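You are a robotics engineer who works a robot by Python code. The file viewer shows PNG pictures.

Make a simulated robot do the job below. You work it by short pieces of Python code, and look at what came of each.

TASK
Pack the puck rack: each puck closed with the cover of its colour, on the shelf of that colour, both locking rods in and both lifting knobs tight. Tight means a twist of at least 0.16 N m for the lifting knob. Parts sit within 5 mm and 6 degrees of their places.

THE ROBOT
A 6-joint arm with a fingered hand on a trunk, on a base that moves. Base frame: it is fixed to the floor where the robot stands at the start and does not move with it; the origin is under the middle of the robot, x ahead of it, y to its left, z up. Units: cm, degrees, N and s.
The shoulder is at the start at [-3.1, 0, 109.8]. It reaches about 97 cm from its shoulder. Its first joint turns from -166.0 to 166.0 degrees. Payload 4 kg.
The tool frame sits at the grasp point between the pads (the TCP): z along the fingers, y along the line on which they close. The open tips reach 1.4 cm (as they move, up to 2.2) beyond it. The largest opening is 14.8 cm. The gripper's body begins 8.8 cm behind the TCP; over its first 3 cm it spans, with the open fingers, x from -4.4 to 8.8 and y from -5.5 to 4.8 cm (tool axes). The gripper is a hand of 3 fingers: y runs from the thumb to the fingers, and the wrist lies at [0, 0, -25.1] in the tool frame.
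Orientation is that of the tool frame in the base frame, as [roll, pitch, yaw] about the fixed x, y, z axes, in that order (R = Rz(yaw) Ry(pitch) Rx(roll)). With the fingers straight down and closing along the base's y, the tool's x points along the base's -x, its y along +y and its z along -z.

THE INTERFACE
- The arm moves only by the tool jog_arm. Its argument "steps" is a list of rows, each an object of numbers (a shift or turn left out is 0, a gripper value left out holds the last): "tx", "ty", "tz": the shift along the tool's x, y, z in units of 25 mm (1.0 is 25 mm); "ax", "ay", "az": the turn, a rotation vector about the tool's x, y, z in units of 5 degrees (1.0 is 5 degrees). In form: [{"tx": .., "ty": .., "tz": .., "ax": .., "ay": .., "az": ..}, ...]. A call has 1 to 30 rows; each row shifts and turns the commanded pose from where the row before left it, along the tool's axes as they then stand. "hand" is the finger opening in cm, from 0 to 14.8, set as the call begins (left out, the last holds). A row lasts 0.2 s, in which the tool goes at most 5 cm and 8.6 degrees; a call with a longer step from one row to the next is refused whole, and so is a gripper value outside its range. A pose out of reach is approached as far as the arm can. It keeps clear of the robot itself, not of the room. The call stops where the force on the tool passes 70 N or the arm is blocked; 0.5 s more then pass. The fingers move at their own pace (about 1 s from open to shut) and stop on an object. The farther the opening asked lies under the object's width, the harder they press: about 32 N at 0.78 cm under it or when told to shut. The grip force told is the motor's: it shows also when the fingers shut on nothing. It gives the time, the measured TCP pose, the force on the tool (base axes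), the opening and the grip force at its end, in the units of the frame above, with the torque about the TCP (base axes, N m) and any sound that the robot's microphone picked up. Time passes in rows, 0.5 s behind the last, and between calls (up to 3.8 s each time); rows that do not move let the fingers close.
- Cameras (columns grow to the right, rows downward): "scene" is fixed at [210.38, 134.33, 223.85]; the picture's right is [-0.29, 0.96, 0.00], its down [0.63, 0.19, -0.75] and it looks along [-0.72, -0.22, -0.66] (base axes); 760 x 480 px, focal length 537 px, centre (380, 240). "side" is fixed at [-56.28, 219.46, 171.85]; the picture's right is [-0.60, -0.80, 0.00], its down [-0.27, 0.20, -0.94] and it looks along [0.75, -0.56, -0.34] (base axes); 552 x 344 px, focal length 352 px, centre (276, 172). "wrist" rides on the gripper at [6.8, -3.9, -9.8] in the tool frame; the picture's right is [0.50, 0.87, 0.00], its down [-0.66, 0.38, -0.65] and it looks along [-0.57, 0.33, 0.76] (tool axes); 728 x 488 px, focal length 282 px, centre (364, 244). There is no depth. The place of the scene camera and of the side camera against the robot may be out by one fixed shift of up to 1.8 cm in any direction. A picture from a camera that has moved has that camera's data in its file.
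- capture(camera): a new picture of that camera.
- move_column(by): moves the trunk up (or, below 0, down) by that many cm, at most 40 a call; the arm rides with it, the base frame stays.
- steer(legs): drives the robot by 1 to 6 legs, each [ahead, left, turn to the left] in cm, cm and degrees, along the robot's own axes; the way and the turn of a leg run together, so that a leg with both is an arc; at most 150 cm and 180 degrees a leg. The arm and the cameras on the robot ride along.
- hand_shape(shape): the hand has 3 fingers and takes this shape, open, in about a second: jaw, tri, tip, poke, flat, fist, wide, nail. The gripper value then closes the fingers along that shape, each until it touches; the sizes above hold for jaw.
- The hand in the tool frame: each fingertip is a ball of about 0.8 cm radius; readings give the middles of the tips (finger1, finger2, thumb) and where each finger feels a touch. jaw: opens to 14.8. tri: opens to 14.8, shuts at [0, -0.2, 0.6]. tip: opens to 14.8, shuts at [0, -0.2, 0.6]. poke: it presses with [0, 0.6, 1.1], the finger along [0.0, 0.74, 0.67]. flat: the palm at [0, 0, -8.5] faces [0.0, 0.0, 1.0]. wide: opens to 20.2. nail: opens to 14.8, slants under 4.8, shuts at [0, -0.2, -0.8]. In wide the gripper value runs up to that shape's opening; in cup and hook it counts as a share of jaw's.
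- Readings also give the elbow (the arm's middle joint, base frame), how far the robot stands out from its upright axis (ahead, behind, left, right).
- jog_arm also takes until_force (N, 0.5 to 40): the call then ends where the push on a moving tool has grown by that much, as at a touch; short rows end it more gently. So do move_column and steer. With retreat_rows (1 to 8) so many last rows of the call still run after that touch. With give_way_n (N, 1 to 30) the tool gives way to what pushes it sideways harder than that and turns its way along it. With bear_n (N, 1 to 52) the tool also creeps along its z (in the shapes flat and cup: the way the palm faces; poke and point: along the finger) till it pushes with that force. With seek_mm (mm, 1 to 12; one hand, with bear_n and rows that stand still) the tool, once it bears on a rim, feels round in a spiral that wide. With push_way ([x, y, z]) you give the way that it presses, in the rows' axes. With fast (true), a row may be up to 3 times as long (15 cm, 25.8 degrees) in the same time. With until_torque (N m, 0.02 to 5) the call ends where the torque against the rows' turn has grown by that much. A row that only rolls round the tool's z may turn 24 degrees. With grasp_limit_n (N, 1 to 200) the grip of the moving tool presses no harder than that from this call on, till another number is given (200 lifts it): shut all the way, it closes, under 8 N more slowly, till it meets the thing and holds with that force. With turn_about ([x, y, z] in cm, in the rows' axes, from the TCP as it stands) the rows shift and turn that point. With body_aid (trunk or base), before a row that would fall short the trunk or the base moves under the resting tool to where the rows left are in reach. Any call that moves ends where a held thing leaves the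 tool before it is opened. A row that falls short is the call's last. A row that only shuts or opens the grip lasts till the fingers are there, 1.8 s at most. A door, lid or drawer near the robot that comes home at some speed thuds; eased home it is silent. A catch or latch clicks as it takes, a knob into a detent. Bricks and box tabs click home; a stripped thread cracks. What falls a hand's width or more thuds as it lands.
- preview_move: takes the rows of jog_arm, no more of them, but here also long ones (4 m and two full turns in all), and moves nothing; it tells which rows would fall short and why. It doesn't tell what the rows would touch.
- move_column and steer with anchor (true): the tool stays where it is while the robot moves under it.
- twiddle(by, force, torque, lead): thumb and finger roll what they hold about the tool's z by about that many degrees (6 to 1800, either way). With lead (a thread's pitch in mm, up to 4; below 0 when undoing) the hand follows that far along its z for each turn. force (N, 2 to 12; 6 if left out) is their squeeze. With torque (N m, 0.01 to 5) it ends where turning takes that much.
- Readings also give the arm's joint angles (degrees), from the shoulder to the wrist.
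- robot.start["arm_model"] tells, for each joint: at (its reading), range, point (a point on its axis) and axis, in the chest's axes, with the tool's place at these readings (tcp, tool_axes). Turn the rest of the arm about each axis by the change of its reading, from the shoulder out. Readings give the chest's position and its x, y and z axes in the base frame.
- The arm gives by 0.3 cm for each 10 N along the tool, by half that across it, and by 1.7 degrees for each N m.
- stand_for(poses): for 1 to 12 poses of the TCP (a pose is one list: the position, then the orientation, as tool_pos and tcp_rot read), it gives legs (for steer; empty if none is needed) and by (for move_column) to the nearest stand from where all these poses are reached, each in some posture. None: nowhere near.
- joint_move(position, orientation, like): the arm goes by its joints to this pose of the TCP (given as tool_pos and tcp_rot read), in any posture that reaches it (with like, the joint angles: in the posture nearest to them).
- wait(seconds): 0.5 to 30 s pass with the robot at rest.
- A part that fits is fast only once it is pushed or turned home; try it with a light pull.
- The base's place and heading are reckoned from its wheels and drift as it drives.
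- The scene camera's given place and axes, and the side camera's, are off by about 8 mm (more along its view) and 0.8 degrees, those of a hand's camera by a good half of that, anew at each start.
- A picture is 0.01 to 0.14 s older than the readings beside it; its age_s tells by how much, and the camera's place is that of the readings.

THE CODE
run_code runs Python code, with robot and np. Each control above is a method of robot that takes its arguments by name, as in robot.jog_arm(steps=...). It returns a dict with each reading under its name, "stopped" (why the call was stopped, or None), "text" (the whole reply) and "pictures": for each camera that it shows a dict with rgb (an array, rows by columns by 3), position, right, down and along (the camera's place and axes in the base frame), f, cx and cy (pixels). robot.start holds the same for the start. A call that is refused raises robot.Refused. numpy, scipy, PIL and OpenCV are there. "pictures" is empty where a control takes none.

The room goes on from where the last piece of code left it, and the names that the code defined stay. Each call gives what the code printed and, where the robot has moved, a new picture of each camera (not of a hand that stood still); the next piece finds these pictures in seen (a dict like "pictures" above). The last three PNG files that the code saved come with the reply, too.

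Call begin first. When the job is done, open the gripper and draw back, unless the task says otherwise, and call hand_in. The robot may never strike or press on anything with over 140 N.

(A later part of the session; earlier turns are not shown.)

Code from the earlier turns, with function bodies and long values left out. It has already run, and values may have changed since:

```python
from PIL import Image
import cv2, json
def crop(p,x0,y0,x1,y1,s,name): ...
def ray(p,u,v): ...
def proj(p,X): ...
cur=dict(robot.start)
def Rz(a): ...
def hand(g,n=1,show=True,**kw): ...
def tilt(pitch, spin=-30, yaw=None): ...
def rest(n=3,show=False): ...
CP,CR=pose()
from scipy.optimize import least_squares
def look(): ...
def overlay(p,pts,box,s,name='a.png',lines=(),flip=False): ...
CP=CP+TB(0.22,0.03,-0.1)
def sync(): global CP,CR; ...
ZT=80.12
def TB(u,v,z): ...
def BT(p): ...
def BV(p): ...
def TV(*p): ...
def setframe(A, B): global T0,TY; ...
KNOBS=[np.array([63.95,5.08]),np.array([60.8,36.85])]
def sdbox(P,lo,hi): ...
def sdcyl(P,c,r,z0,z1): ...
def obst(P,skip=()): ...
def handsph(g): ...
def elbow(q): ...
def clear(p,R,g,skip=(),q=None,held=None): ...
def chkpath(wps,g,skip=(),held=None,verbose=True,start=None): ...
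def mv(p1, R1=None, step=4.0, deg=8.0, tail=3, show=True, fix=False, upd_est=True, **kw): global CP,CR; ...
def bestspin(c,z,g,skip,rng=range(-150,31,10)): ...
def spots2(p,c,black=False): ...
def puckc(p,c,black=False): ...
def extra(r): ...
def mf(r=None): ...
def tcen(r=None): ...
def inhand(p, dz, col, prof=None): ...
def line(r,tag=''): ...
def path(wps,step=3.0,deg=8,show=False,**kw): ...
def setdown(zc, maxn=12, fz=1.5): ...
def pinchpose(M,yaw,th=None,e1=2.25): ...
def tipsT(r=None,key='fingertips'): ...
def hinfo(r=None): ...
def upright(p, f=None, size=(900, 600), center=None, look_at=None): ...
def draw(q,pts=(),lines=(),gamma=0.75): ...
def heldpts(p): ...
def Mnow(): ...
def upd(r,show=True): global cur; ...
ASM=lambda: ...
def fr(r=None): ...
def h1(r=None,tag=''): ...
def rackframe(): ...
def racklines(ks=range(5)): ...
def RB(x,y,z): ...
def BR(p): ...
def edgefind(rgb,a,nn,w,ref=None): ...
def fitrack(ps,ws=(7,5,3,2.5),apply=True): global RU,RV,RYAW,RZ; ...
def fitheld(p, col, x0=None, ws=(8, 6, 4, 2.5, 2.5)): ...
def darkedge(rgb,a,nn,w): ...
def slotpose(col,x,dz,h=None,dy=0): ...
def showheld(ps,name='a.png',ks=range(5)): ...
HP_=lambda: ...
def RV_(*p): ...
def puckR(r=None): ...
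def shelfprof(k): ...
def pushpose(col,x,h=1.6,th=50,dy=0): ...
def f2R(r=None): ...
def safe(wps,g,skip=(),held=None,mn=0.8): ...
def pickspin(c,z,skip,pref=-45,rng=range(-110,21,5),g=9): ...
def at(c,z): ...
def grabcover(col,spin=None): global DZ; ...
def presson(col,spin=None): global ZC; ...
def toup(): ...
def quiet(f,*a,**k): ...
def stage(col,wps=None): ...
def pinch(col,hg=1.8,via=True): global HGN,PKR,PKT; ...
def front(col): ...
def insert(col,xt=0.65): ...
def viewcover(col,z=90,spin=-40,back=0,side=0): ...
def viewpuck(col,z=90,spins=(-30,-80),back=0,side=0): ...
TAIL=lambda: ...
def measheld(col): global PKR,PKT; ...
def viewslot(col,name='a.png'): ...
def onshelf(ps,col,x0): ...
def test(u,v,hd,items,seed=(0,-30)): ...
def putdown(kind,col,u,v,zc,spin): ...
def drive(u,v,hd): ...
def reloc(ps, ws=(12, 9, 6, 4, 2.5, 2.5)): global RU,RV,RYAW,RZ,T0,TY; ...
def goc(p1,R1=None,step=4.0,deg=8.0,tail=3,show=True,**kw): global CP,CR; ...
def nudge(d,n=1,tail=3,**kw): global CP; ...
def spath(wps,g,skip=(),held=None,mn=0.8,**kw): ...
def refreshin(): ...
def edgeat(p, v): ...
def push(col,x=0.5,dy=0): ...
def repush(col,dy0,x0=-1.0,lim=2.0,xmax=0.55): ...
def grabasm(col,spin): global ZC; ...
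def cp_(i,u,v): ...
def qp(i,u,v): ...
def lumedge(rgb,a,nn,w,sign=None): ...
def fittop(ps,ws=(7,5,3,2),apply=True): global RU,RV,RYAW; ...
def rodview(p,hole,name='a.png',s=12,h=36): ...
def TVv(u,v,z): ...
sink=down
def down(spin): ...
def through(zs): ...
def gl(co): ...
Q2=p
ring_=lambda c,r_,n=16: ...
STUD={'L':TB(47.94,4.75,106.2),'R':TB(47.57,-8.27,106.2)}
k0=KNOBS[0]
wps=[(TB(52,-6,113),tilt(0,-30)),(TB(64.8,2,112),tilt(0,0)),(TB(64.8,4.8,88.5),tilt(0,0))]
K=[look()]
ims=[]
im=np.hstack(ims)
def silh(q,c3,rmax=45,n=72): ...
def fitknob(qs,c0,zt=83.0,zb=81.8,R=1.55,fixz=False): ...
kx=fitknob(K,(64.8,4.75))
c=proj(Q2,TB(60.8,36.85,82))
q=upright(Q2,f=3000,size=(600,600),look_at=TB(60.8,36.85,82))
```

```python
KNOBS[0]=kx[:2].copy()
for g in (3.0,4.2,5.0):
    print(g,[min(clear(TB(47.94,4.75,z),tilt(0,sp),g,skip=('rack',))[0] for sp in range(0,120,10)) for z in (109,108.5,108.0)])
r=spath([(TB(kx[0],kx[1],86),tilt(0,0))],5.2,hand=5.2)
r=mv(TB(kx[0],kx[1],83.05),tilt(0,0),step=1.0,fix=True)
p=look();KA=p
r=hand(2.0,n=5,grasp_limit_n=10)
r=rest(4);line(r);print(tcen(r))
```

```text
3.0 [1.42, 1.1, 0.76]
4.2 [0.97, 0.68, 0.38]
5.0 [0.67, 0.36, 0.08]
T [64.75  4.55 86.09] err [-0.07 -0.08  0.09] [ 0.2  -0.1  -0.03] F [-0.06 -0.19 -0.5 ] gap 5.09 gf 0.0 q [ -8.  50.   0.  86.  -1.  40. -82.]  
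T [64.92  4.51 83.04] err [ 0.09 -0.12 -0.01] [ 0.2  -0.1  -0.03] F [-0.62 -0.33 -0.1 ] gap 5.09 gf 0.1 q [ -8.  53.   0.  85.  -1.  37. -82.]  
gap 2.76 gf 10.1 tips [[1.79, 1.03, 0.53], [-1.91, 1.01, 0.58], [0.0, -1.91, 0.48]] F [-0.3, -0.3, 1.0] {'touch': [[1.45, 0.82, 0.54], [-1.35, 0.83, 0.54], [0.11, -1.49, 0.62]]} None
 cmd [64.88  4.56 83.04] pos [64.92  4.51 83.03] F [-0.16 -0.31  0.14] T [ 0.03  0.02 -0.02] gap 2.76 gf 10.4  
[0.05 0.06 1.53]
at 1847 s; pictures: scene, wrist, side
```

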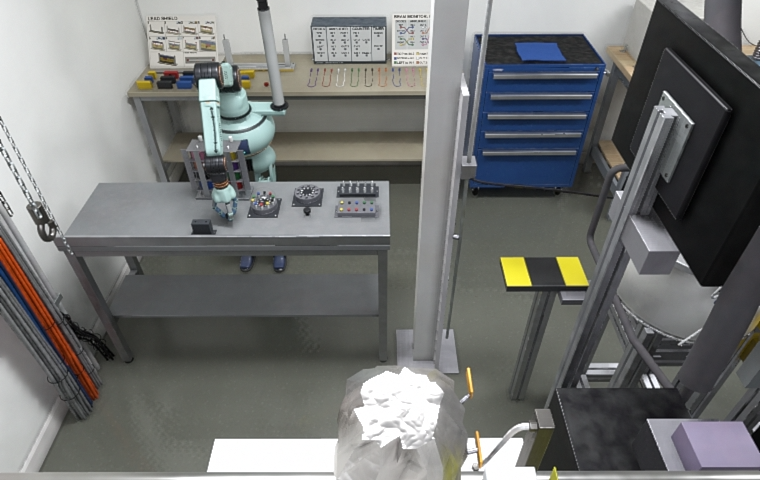

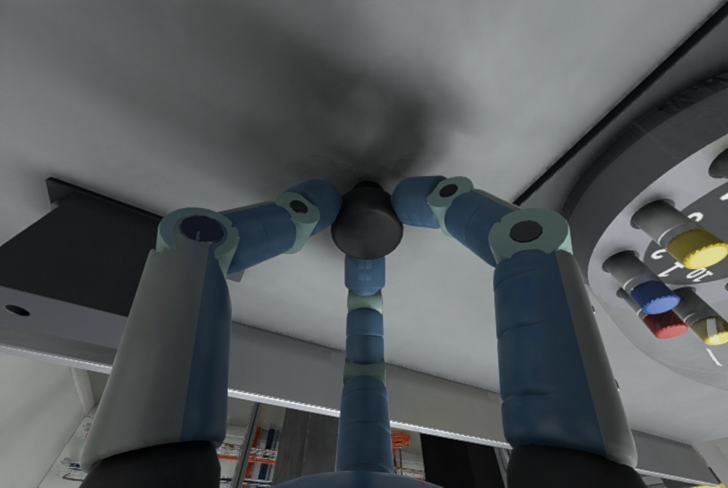

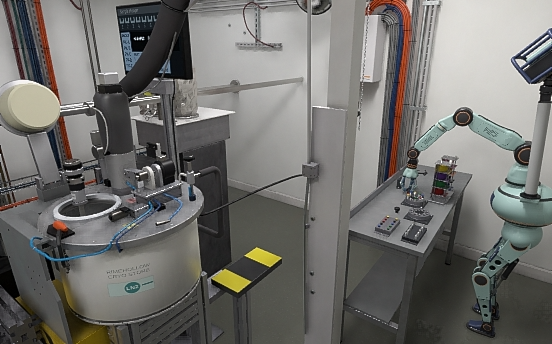

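```python
r=hand(1.9,n=3,grasp_limit_n=20)
r=nudge(np.array([0,0,3.0]),n=3,tail=3);line(r)
KNOBS[0]=np.array([150.,-70.])
HK=np.array([[0,0,2.1,0.85],[0,0,0.55,1.56]])
st=STUD['R']
wps=[(TB(64.8,4.0,112.5),tilt(0,20)),(np.array([st[0],st[1],112.5]),tilt(0,65)),(np.array([st[0],st[1],110.6]),tilt(0,65))]
r=spath(wps,3.0,held=HK)
r=mv(wps[-1][0],wps[-1][1],fix=True);line(r)
TCS=[tcen(rest()) for i in range(6)];print(np.mean(TCS,0))
p=look();KB=p
kp=np.array(r['tool_pos'])
overlay(p,ring_(st,0.4,10)+ring_(kp+[0,0,-2.92],0.85)+ring_(kp+[0,0,0.08],1.56,24),(316,150,416,270),8,'a.png')
```

```text
gap 2.76 gf 20.0 tips [[1.79, 1.06, 0.49], [-1.62, 1.05, 0.55], [-0.01, -1.92, 0.55]] F [-0.9, 0.0, 0.4] {'touch': [[1.38, 0.81, 0.51], [-1.35, 0.79, 0.58], [0.1, -1.42, 0.49]]} None
 cmd [64.88  4.56 86.04] pos [64.85  4.62 85.88] F [0.03 0.18 0.32] T [ 0.03  0.   -0.02] gap 2.74 gf 20.1  
T [ 47.74  -7.93 110.41] err [ 0.17  0.34 -0.19] [-0.36 -0.05  0.17] F [-0.1   0.03 -0.5 ] gap 2.73 gf 19.6 q [   7.    5.    0.  116.    0.   54. -162.]  {'touch': [[1.52, 0.8, 0.63], [-1.33, 0.79, 0.59], [0.07, -1.36, 0.49]]}
T [ 47.58  -8.33 110.58] err [ 0.01 -0.06 -0.02] [ 0.18 -0.08  0.17] F [ 0.56 -0.58 -0.1 ] gap 2.73 gf 20.0 q [   8.    5.    0.  116.    1.   54. -164.]  {'touch': [[1.31, 0.8, 0.61], [-1.35, 0.84, 0.54], [0.09, -1.39, 0.48]]}
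 cmd [ 47.58  -8.31 110.59] pos [ 47.58  -8.33 110.58] F [ 0.05 -0.15 -0.23] T [ 0.   -0.03  0.01] gap 2.73 gf 20.0  
[0.07 0.12 1.54]
at 1861 s; pictures: scene, wrist, side, a.png
```

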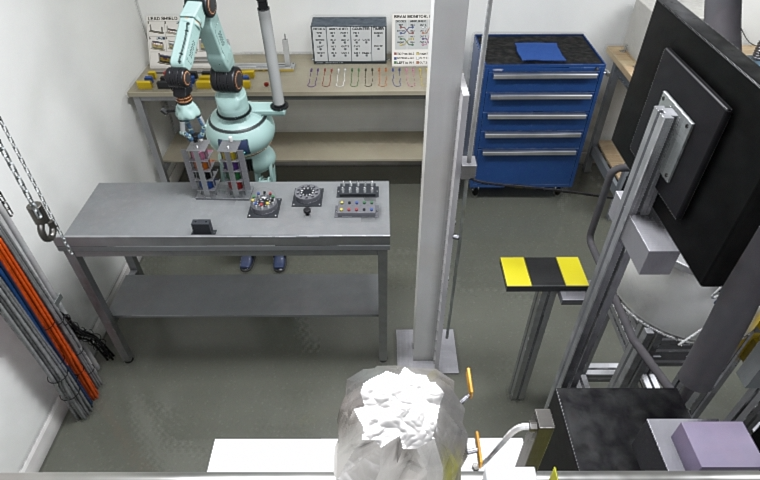

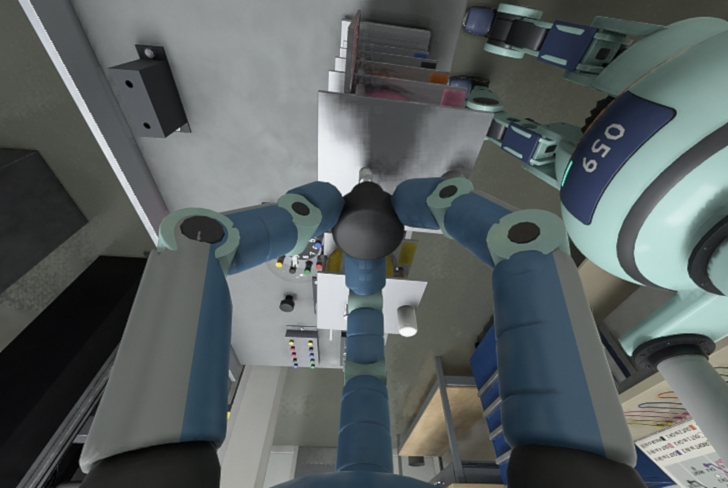

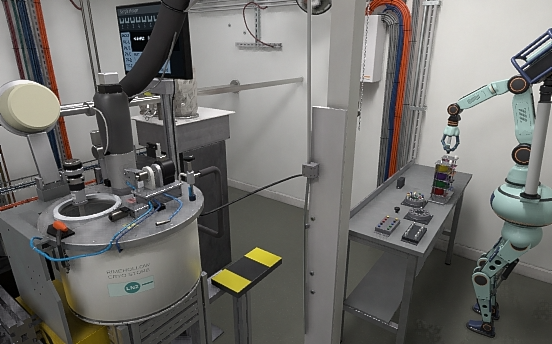

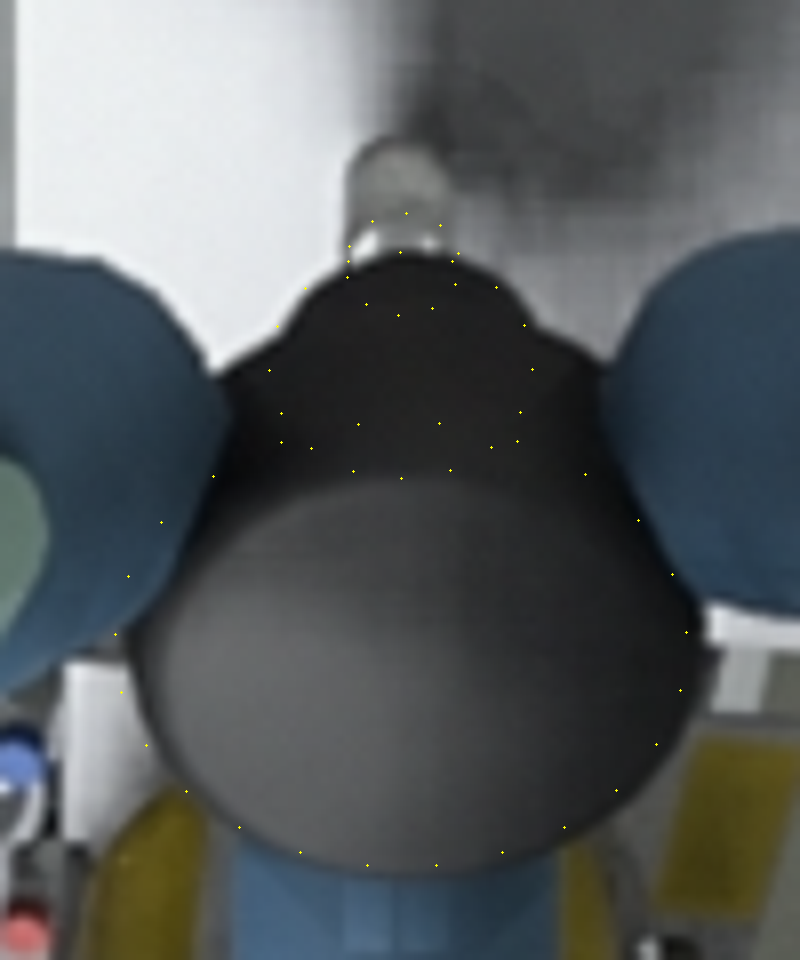

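```python
F0=mf(r).copy()
r=nudge(CR@np.array([-0.04,-0.07,0])+[0,0,-1.0],n=2,tail=4);line(r)
r,ok=sink(1.6,8,lim=1.5)
line(r)
p=look();overlay(p,ring_(st,0.4,10),(316,150,416,270),8,'a.png');
```

```text
cmd [ 47.66  -8.3  109.59] pos [ 47.63  -8.32 109.7 ] F [-0.11  0.12 -0.39] T [-0.02  0.03 -0.01] gap 2.76 gf 20.1  
z 109.39 pos [ 47.57  -8.45 109.48] dF [-0.4 -0.1  0. ] gap 2.76  
z 109.19 pos [ 47.45  -8.35 109.14] dF [ 0.   0.3 -0.3] gap 2.76  
z 108.99 pos [ 47.56  -8.44 109.23] dF [-0.1  0.3 -0.2] gap 2.76  
z 108.79 pos [ 47.42  -8.37 109.07] dF [1.6 0.3 3.6] gap 2.76  
CONTACT
 cmd [ 47.66  -8.3  108.79] pos [ 47.42  -8.37 109.07] F [1.69 0.17 3.34] T [-0.   -0.05 -0.03] gap 2.76 gf 20.0
at 1866 s; pictures: scene, wrist, side, a.png
```

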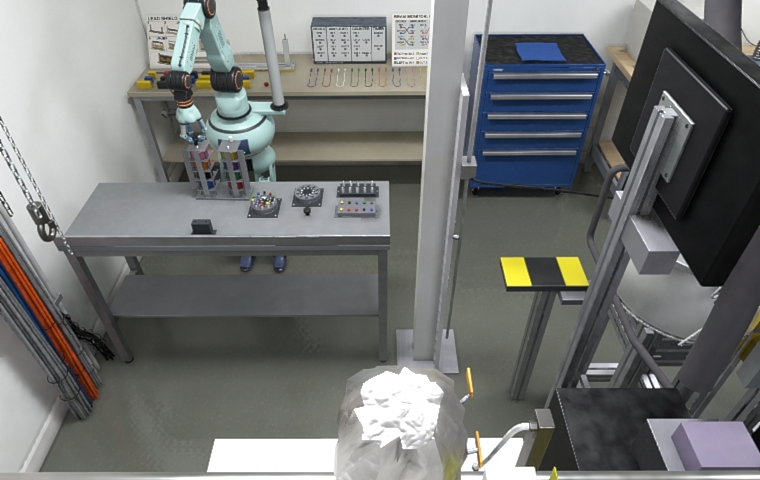

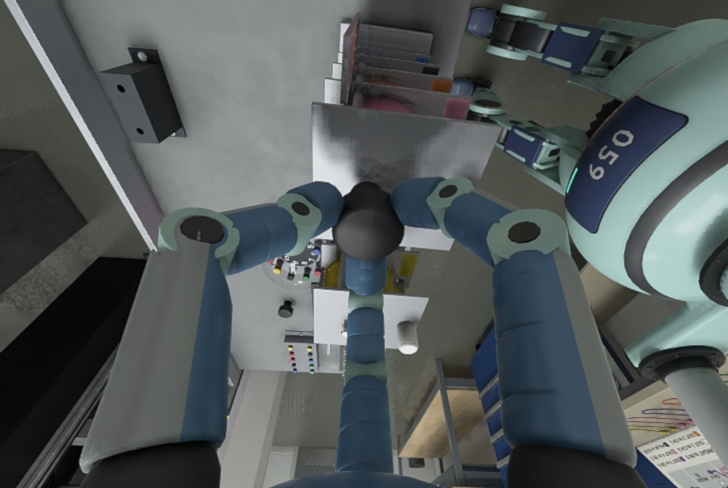

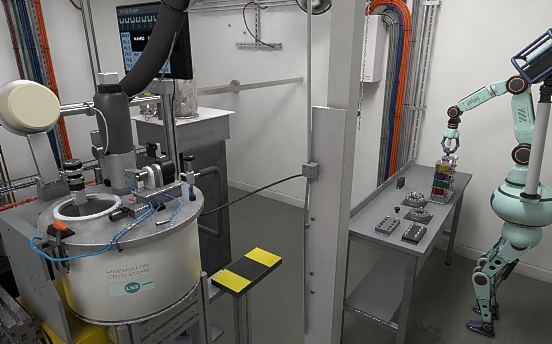

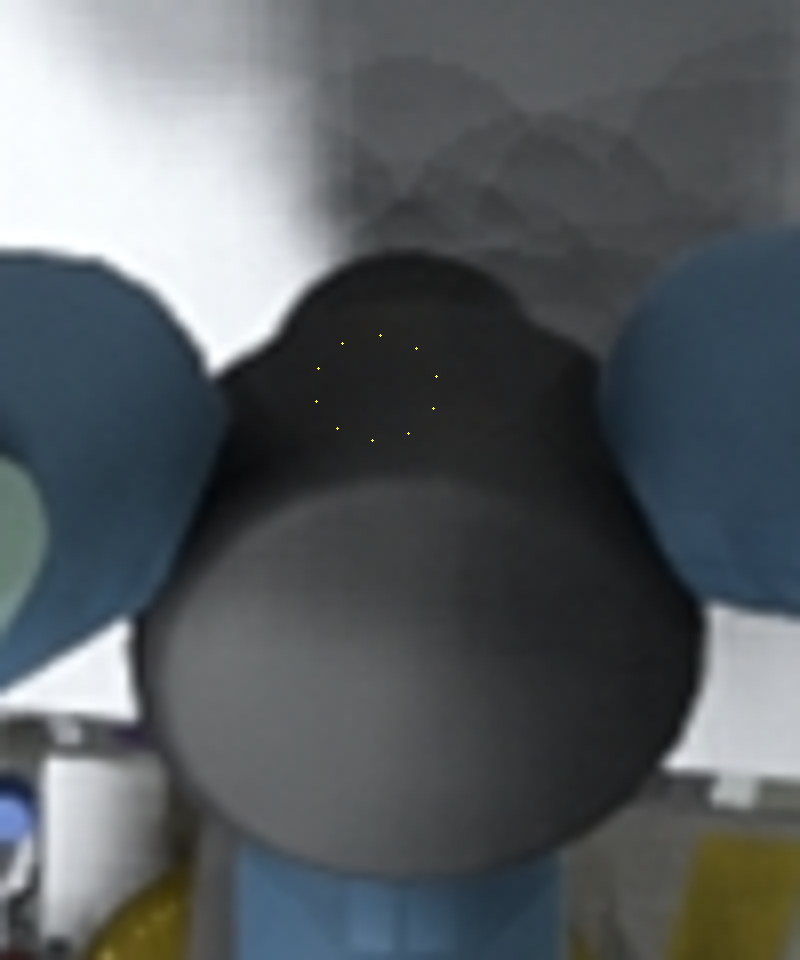

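```python
for i in range(3):
    r=nudge(TVv(0.07,0.02,0),n=1,tail=5);line(r)
    f=mf(r)-F0
    if f[0]<0.3: break
```

```text
cmd [ 47.73  -8.28 108.79] pos [ 47.67  -8.31 109.11] F [0.64 1.58 2.77] T [ 0.04 -0.   -0.02] gap 2.79 gf 19.6  
 cmd [ 47.8   -8.26 108.79] pos [ 47.68  -8.29 109.1 ] F [0.26 1.11 2.41] T [ 0.06  0.01 -0.02] gap 2.8 gf 20.5
at 1869 s; pictures: scene, wrist, side
```

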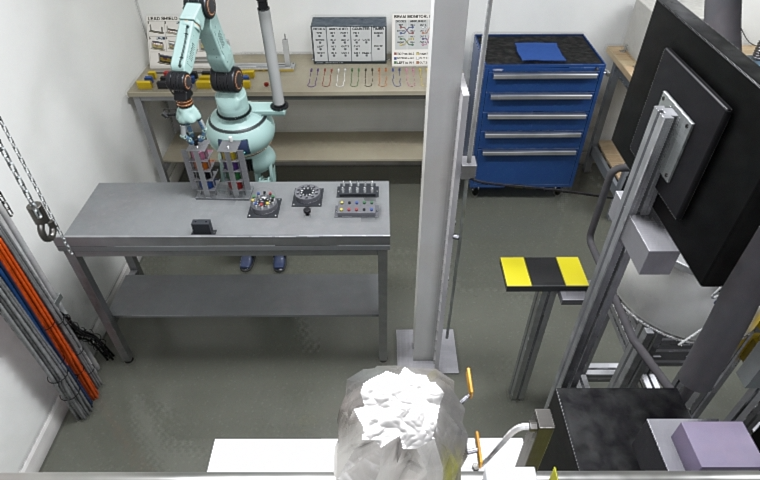

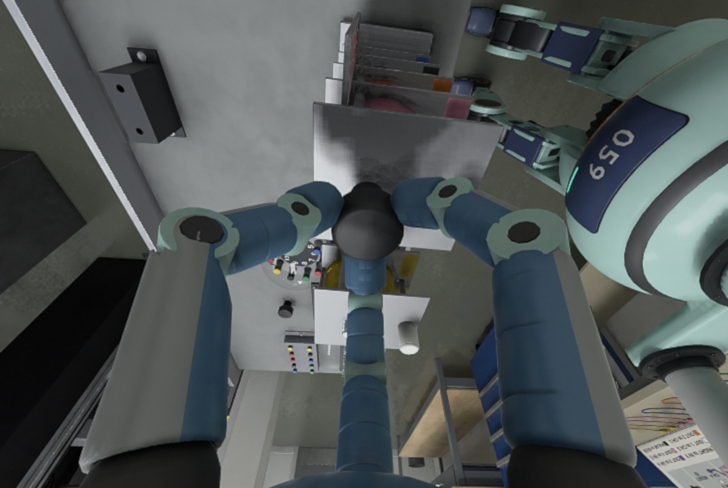

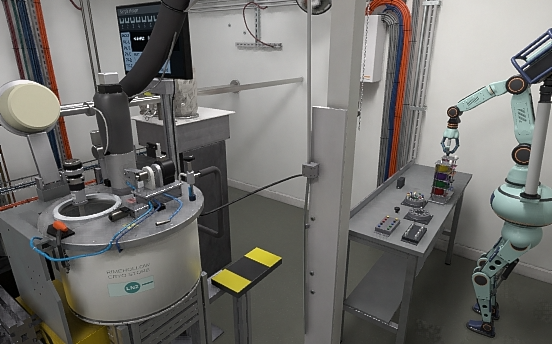

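```python
for i in range(4):
    f=mf(r)-F0
    if np.hypot(f[0],f[1])<0.5: break
    dd=0.06*f[:2]/np.hypot(f[0],f[1])
    r=nudge(TVv(dd[0],dd[1],0),n=1,tail=5);line(r)
r=nudge(TVv(0,0,-0.12),n=1,tail=5);line(r)
```

```text
cmd [ 47.81  -8.2  108.79] pos [ 47.63  -8.38 109.  ] F [-0.38  1.07  1.55] T [-0.01 -0.03  0.01] gap 2.79 gf 20.5  
 cmd [ 47.79  -8.14 108.79] pos [ 47.63  -8.38 109.  ] F [-0.04  1.25  1.42] T [0.06 0.01 0.  ] gap 2.79 gf 19.8  
 cmd [ 47.79  -8.08 108.79] pos [ 47.52  -8.22 108.85] F [-0.35  0.22 -0.43] T [-0.   -0.01  0.02] gap 2.79 gf 19.5  
 cmd [ 47.74  -8.04 108.79] pos [ 47.52  -8.22 108.84] F [-0.05 -0.16 -0.4 ] T [ 0.03  0.   -0.02] gap 2.79 gf 20.1  
 cmd [ 47.74  -8.04 108.67] pos [ 47.65  -8.26 108.78] F [ 0.12 -0.43 -0.11] T [ 0.   -0.02 -0.01] gap 2.8 gf 20.1
at 1876 s; pictures: scene, wrist, side
```

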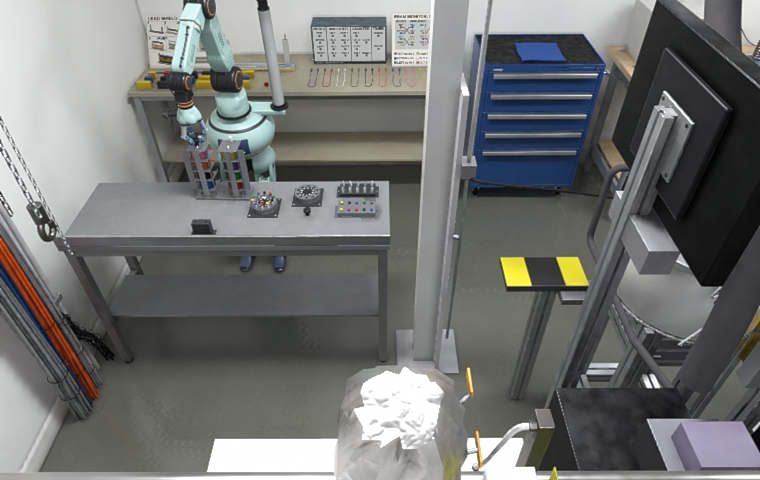

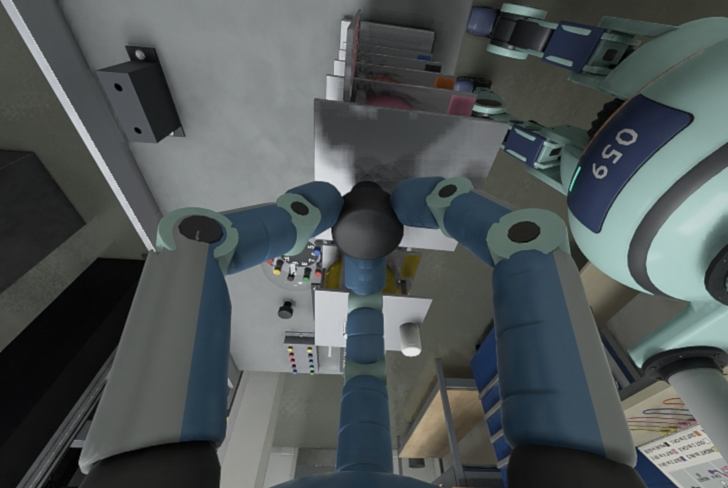

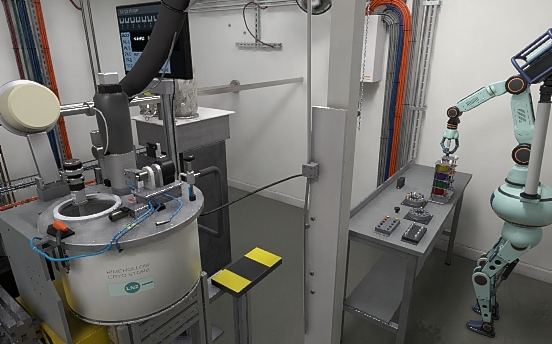

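```python
r,ok=sink(0.9,6,lim=2.0)
line(r)
```

```text
z 108.52 pos [ 47.6   -8.23 108.52] dF [ 0.6 -2.9 -1.7] gap 2.81  
CONTACT
 cmd [ 47.74  -8.04 108.52] pos [ 47.6   -8.23 108.52] F [ 0.62 -3.02 -1.9 ] T [ 0.02  0.03 -0.03] gap 2.81 gf 19.9
at 1877 s; pictures: scene, wrist, side
```

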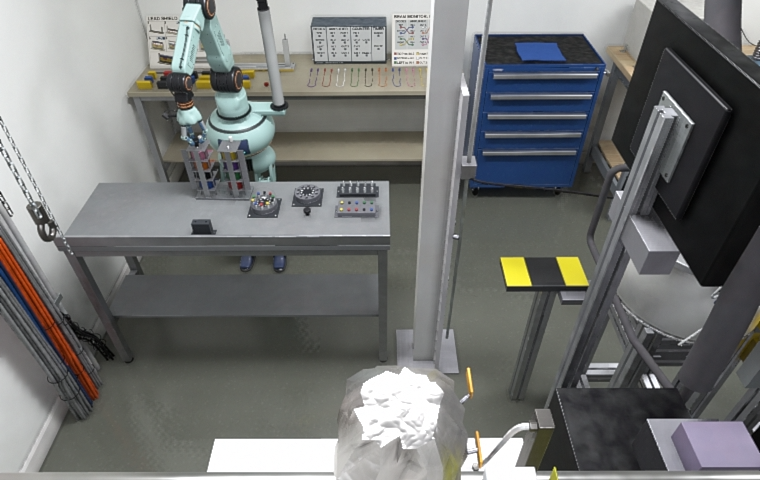

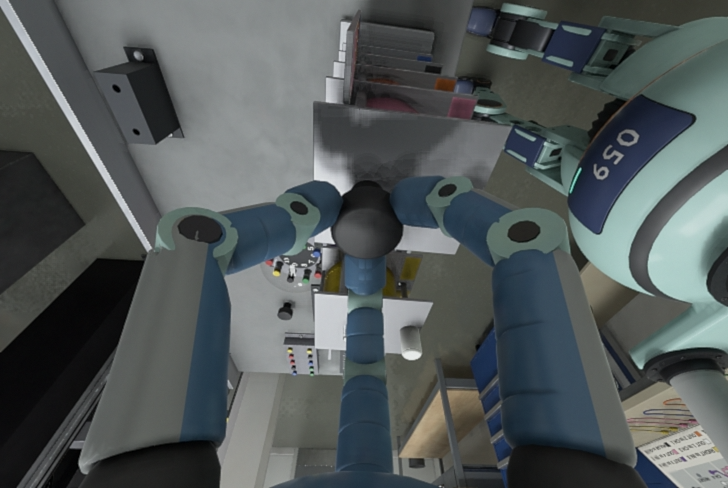

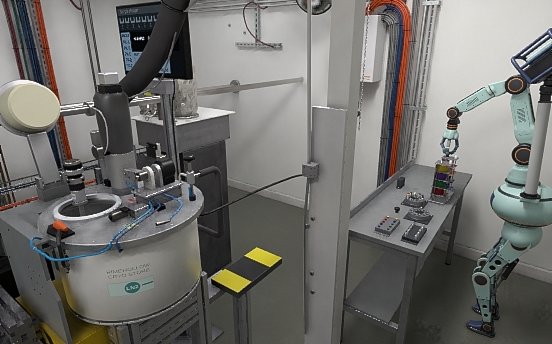

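```python
def mt(n=6):
    # mean force and torque at rest (table axes)
    Fs=[];Ts=[]
    for i in range(n):
        r=rest(3);Fs.append(mf(r));Ts.append(BV(np.array(r['torque'])*100)/100)
    return np.mean(Fs,0),np.mean(Ts,0),r
def nullf(r,fz=0.8,tol=0.7,it=4):
    for i in range(it):
        f=mf(r)-F0-[0,0,fz]
        if np.linalg.norm(f)<tol: break
        d=np.clip(f*[0.035,0.035,0.04],-0.15,0.15)
        r=nudge(TVv(*d),n=1,tail=4)
    return r
def turnk(deg,c=(0,0),dz=0.0,per=10,tq=0.2):
    # clockwise from above = + about the tool's z
    global CP,CR
    n=max(1,int(np.ceil(abs(deg)/per)))
    rows=[dict(az=deg/n/5,tz=dz/n/2.5)]*n+[dict(tx=0.0)]*3
    r=robot.jog_arm(steps=rows,turn_about=[float(c[0]),float(c[1]),0.0],until_torque=tq);upd(r,False)
    if r['stopped'] or 'short' in r['text']:
        print(r['text']);return r,False
    cc=np.array([c[0],c[1],0.]);Rn=CR@Rz(deg);CP=CP+CR@cc-Rn@cc+CR[:,2]*dz;CR=Rn
    return r,True
def kline(r,tag=''):
    print(tag,'J7',round(r['joint angles'][6]),'cmd',BT(CP),'pos',BT(r['tool_pos']),'dF',(mf(r)-F0).round(1),'Tz',r['torque'][2],'gap',r['finger_gap'],'gf',r['grip_force'],r.get('heard',''),r['stopped'] or '')
r=nullf(r);kline(r)
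tc=np.mean([tcen(rest()) for i in range(6)],0);print(tc)
for i in range(3):
    r,ok=turnk(30,tc[:2],dz=0.012);kline(r,'turn')
    if not ok: break
    r=nullf(r);kline(r,'null')
```

```text
J7 -164 cmd [ 47.85  -8.05 108.42] pos [ 47.74  -8.31 108.44] dF [0.2 0.5 0.7] Tz 0.0 gap 2.77 gf 20.0  
[0.05 0.06 1.55]
turn J7 -134 cmd [ 47.85  -8.09 108.41] pos [ 47.75  -8.33 108.41] dF [-0.1 -2.7  2.9] Tz -0.01 gap 2.83 gf 19.8  
null J7 -134 cmd [ 47.77  -8.11 108.42] pos [ 47.61  -8.28 108.49] dF [-0.7 -2.   0.7] Tz 0.02 gap 2.82 gf 20.2  
turn J7 -104 cmd [ 47.75  -8.15 108.41] pos [ 47.57  -8.34 108.48] dF [ 0.3 -0.3 -0. ] Tz 0.0 gap 2.82 gf 19.5  
null J7 -104 cmd [ 47.75  -8.2  108.32] pos [ 47.55  -8.33 108.35] dF [0.  1.1 0. ] Tz 0.01 gap 2.85 gf 20.2  
turn J7 -74 cmd [ 47.71  -8.22 108.31] pos [ 47.58  -8.36 108.4 ] dF [-0.2 -0.2  0.4] Tz 0.03 gap 2.77 gf 19.8  
null J7 -74 cmd [ 47.71  -8.22 108.31] pos [ 47.58  -8.36 108.4 ] dF [-0.2 -0.2  0.4] Tz 0.03 gap 2.77 gf 19.8
at 1907 s; pictures: scene, wrist, side
```

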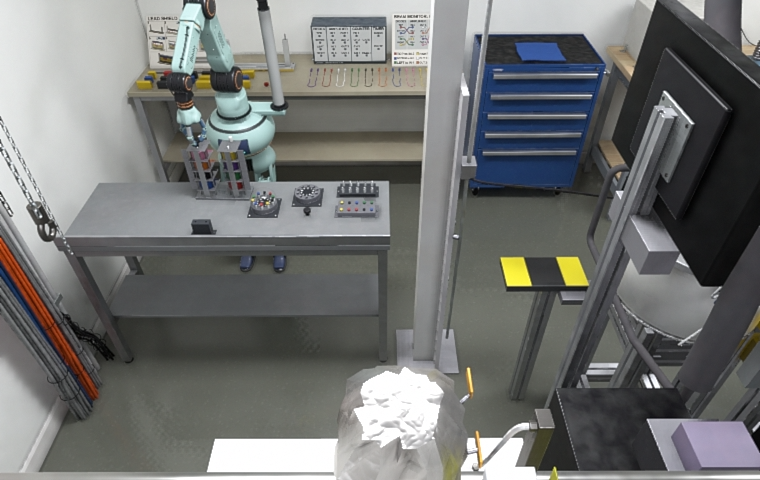

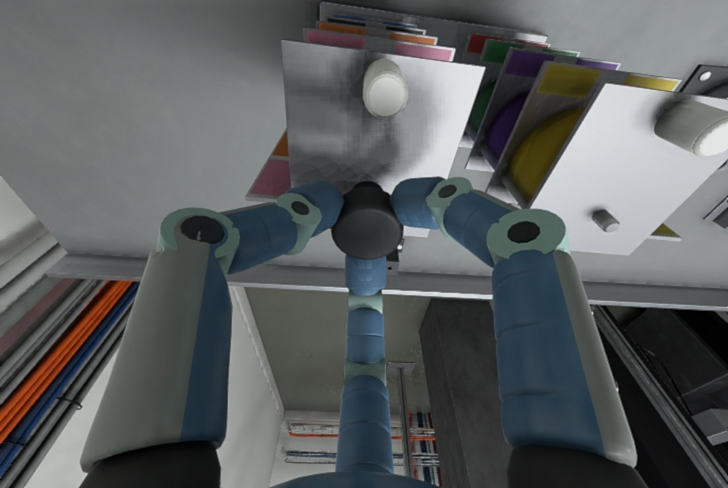

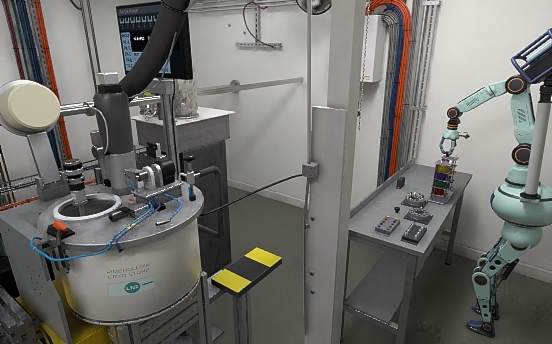

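```python
r=hand(1.9,n=3,grasp_limit_n=11)
def stroke(c,jmax=165,per=6,tq=0.12,pitch=0.125):
    r=cur
    while r['joint angles'][6]<jmax-8:
        dg=min(36,jmax-r['joint angles'][6])
        r,ok=turnk(dg,c,dz=pitch*dg/360,per=per,tq=tq);kline(r,'turn')
        if not ok or abs(r['torque'][2])>0.1: return r,False
        f=mf(r)-F0
        if np.linalg.norm(f-[0,0,0.8])>1.6: r=nullf(r,tol=1.0,it=2)
    return r,True
r,ok=stroke(tc[:2]);print(ok)
```

```text
gap 2.72 gf 8.0 tips [[1.89, 1.14, 0.5], [-1.81, 1.07, 0.64], [-0.06, -2.02, 0.5]] F [-1.5, 0.9, 0.8] {'touch': [[1.36, 0.78, 0.6], [-1.32, 0.74, 0.6], [0.08, -1.46, 0.58]]} None
turn J7 -38 cmd [ 47.67  -8.22 108.3 ] pos [ 47.48  -8.42 108.48] dF [0.  0.4 0.8] Tz 0.03 gap 2.8 gf 7.0  
turn J7 -1 cmd [ 47.63  -8.19 108.28] pos [ 47.39  -8.31 108.47] dF [-0.2  0.8  0. ] Tz 0.05 gap 2.9 gf 8.0  
turn J7 34 cmd [ 47.61  -8.14 108.27] pos [ 47.38  -8.27 108.47] dF [0.2 0.6 0.5] Tz 0.04 gap 2.86 gf 7.9  
turn J7 70 cmd [ 47.63  -8.1  108.26] pos [ 47.45  -8.3  108.5 ] dF [0.3 0.1 0.3] Tz 0.03 gap 2.85 gf 7.7  
turn J7 107 cmd [ 47.67  -8.07 108.25] pos [ 47.48  -8.26 108.53] dF [ 0.2  0.3 -2.2] Tz 0.04 gap 2.7 gf 11.0  
turn J7 143 cmd [ 47.72  -8.05 108.16] pos [ 47.59  -8.16 108.35] dF [-0.2  0.1  0.4] Tz 0.04 gap 2.85 gf 10.9  
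turn J7 165 cmd [ 47.74  -8.07 108.15] pos [ 47.71  -8.18 108.57] dF [-1.2 -0.1  0. ] Tz 0.03 gap 2.83 gf 11.4  
True
at 1924 s; pictures: scene, wrist, side
```

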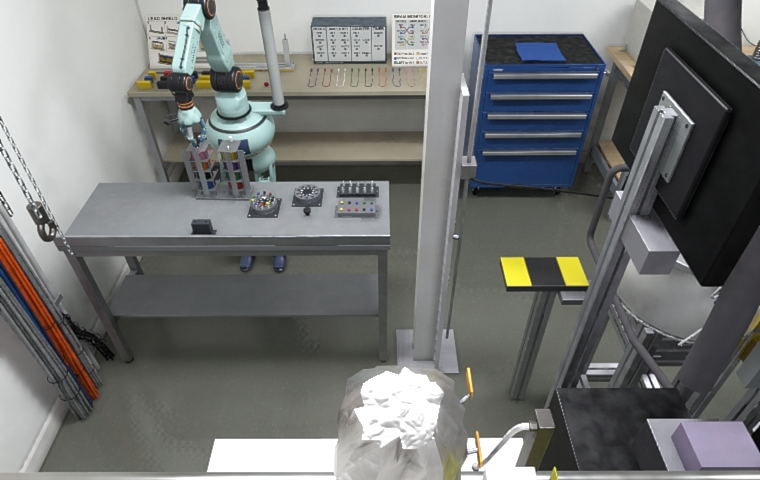

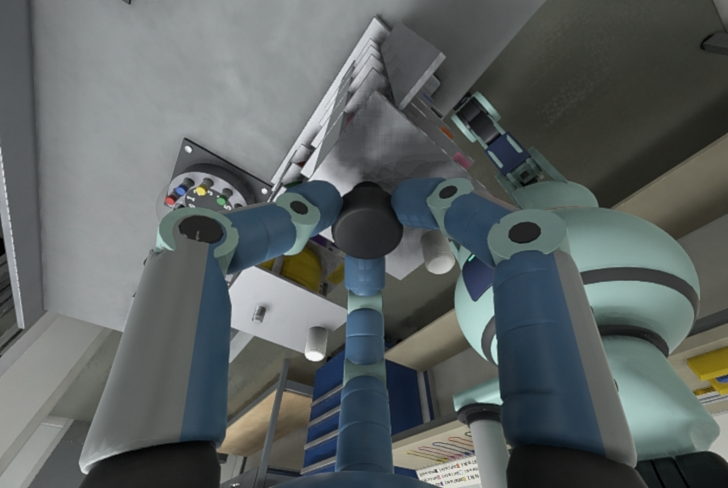

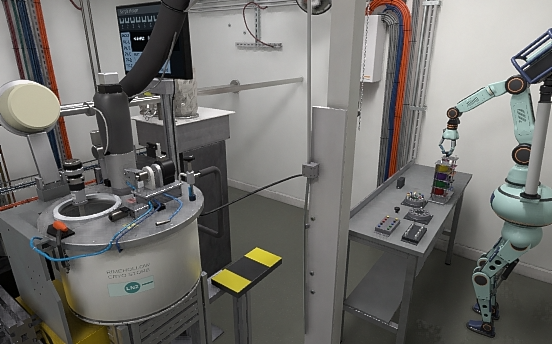

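```python
def rewind(st,sp,zup=111.0):
    r=hand(4.0,n=3,show=False)
    r=nudge(np.array([0,0,2.4]),n=3,tail=3);rest();sync()
    q1=look()
    j=cur['joint angles'][6];tot=-(j+163)
    n=int(np.ceil(abs(tot)/20))
    r=robot.jog_arm(steps=[dict(az=tot/n/5)]*n+[dict(tx=0.0)]*3);upd(r,False)
    if r['stopped'] or 'short' in r['text']: raise RuntimeError(r['text'])
    rest();sync()
    r=mv(np.array([st[0],st[1],zup]),tilt(0,sp),fix=True)
    return q1,look()
q1,q2=rewind(STUD['R'],65)
kk=fitknob([q1,q2],BT(STUD['R'])[:2],108.5,107.2)
ims=[]
for q in (q1,q2):
    ims.append(overlay(q,ring_(TB(kk[0],kk[1],kk[3]),kk[2],24)+ring_(TB(kk[0],kk[1],105.07),0.85,16),(306,140,426,260),6,None))
Image.fromarray(np.hstack(ims)).save('a.png')
fittop([q1,q2],apply=False);
```

```text
T [ 47.47  -8.16 111.  ] err [-0.1   0.11  0.  ] [-0.45 -0.01  0.17] F [-0.4 -0.3 -0.4] gap 4.1 gf 0.0 q [   7.    5.    0.  116.    0.   55. -163.]  
knob [ 47.57  -8.3    1.56 108.46 107.16] med 0.018
top [ 42.69  -1.72 105.06  -1.32] n 147 med 0.33
at 1935 s; pictures: scene, wrist, side, a.png
```

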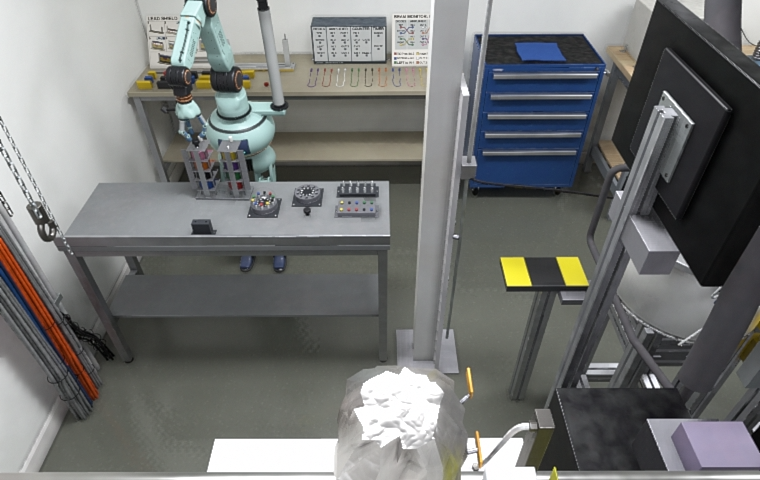

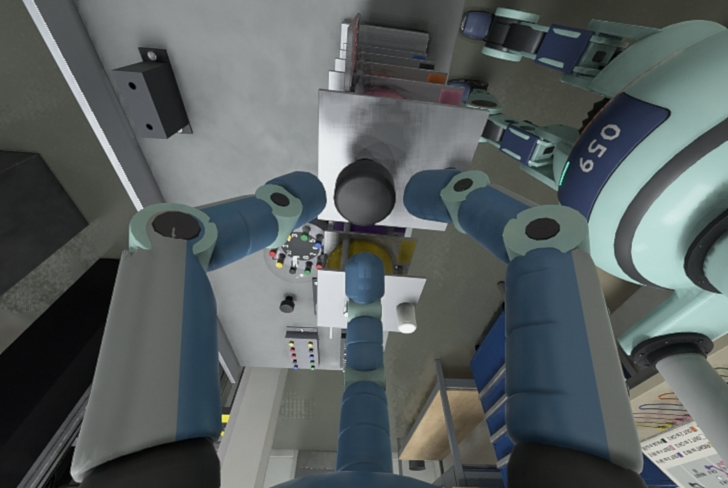

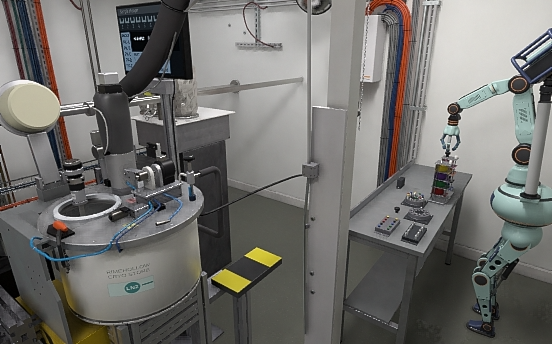

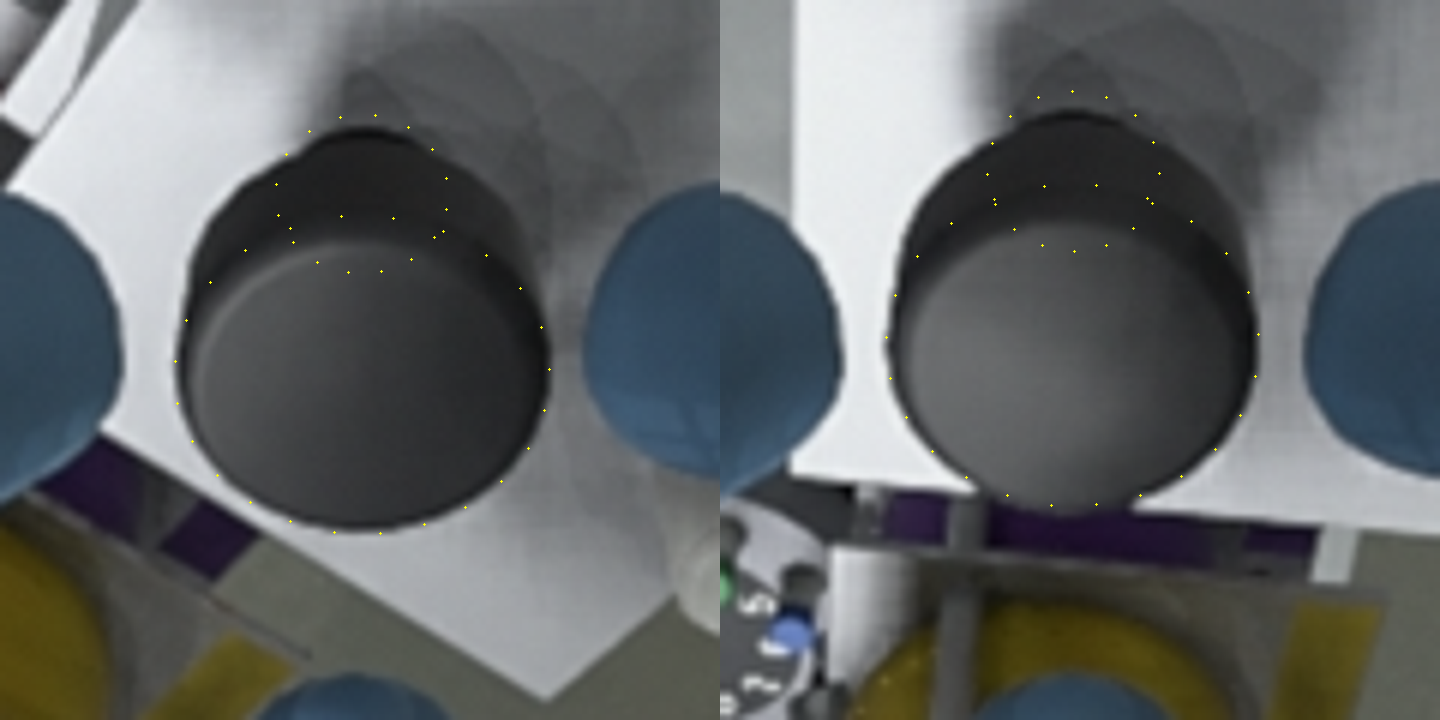

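```python
def regrip(st,sp,z,lim=12):
    r=mv(np.array([st[0],st[1],z]),tilt(0,sp),step=0.9,fix=True)
    r=hand(1.9,n=5,grasp_limit_n=lim)
    r=rest(4);r=nullf(r,fz=0.5,tol=0.9,it=3);kline(r,'grip')
    tc=np.mean([tcen(rest()) for i in range(4)],0);print('tc',tc)
    return tc
tc=regrip(STUD['R'],65,108.35)
r,ok=stroke(tc[:2]);print(ok)
```

```text
T [ 47.54  -8.25 108.35] err [-0.03  0.02  0.  ] [0.13 0.05 0.07] F [ 0.56  0.46 -0.1 ] gap 4.1 gf 0.0 q [   8.    7.    0.  118.    1.   51. -164.]  
gap 2.84 gf 8.3 tips [[1.74, 0.99, 0.43], [-1.8, 1.15, 0.64], [0.0, -2.16, 0.46]] F [-0.1, 0.0, -0.5] {'touch': [[1.33, 0.65, 0.55], [-1.46, 0.77, 0.56], [0.05, -1.58, 0.5]]} None
grip J7 -164 cmd [ 47.55  -8.26 108.35] pos [ 47.55  -8.25 108.34] dF [-0.   0.7  0.1] Tz -0.02 gap 2.84 gf 8.4  
tc [-0.07 -0.06  1.58]
turn J7 -127 cmd [ 47.55  -8.21 108.34] pos [ 47.6   -8.23 108.42] dF [-2.4 -2.1  0.2] Tz 0.02 gap 2.82 gf 12.1  
turn J7 -91 cmd [ 47.45  -8.26 108.29] pos [ 47.36  -8.22 108.28] dF [ 0.7 -2.1  0.2] Tz 0.03 gap 2.86 gf 11.8  
turn J7 -56 cmd [ 47.52  -8.31 108.25] pos [ 47.51  -8.26 108.17] dF [0.3 0.6 0.2] Tz 0.02 gap 2.97 gf 8.2  
turn J7 -20 cmd [ 47.58  -8.32 108.24] pos [ 47.67  -8.3  108.27] dF [-1.1  0.4  0.1] Tz 0.02 gap 2.97 gf 8.8  
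turn J7 16 cmd [ 47.62  -8.36 108.23] pos [ 47.72  -8.28 108.3 ] dF [-2.4  0.8  0. ] Tz 0.02 gap 2.86 gf 12.1  
turn J7 52 cmd [ 47.49  -8.35 108.15] pos [ 47.49  -8.35 108.33] dF [0.3 2.  0.2] Tz 0.02 gap 2.94 gf 11.9  
turn J7 89 cmd [ 47.56  -8.28 108.1 ] pos [ 47.56  -8.29 108.24] dF [0.1 0.2 3.1] Tz 0.05 gap 2.9 gf 11.9  
turn J7 125 cmd [ 47.45  -8.36 108.18] pos [ 47.49  -8.41 108.22] dF [-0.3  0.2  2.5] Tz 0.0 gap 2.88 gf 10.8  
turn J7 160 cmd [ 47.38  -8.27 108.21] pos [ 47.39  -8.35 108.42] dF [1.8 0.6 0.1] Tz -0.01 gap 2.91 gf 8.3  
True
at 1977 s; pictures: scene, wrist, side
```

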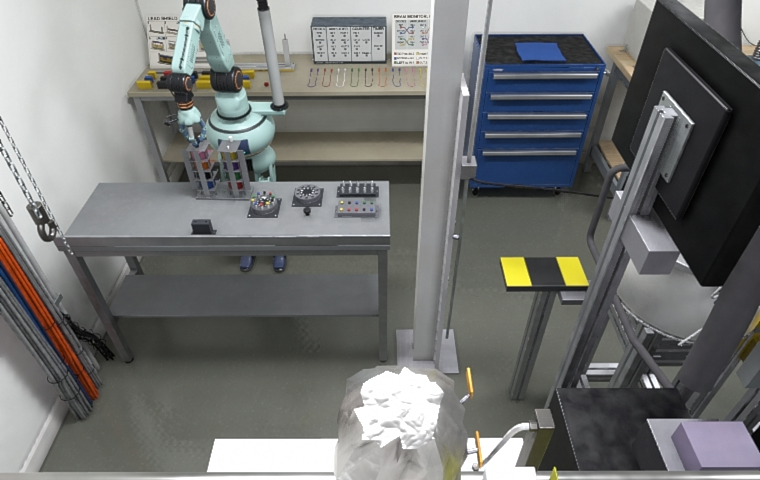

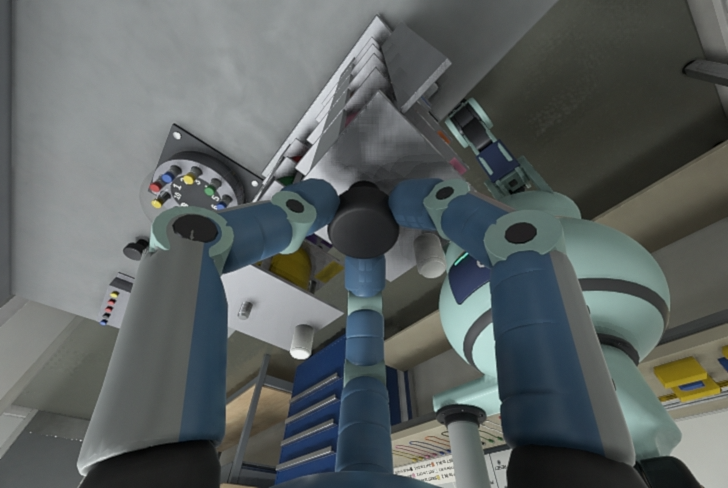

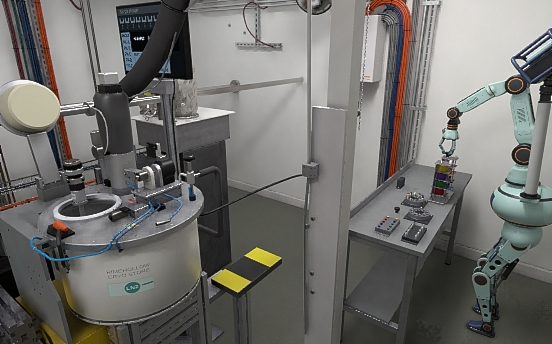

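```python
def kcheck(q1,q2,st):
    kk=fitknob([q1,q2],BT(st)[:2],108.3,107.0)
    ims=[overlay(q,ring_(TB(kk[0],kk[1],kk[3]),kk[2],24)+ring_(TB(kk[0],kk[1],105.07),0.85,16),(306,140,426,260),5,None) for q in (q1,q2)]
    Image.fromarray(np.hstack(ims)).save('a.png')
    x=fittop([q1,q2],apply=False);return kk
q1,q2=rewind(STUD['R'],65);kk=kcheck(q1,q2,STUD['R'])
```

```text
T [ 47.62  -8.34 111.01] err [ 0.05 -0.07  0.01] [-0.09  0.04  0.17] F [0.24 0.45 0.1 ] gap 4.04 gf 0.0 q [   8.    5.    0.  116.    1.   55. -164.]  
knob [ 47.64  -8.36   1.55 108.54 107.27] med 0.013
top [ 42.73  -1.67 105.09  -1.39] n 144 med 0.3
at 1988 s; pictures: scene, wrist, side, a.png
```

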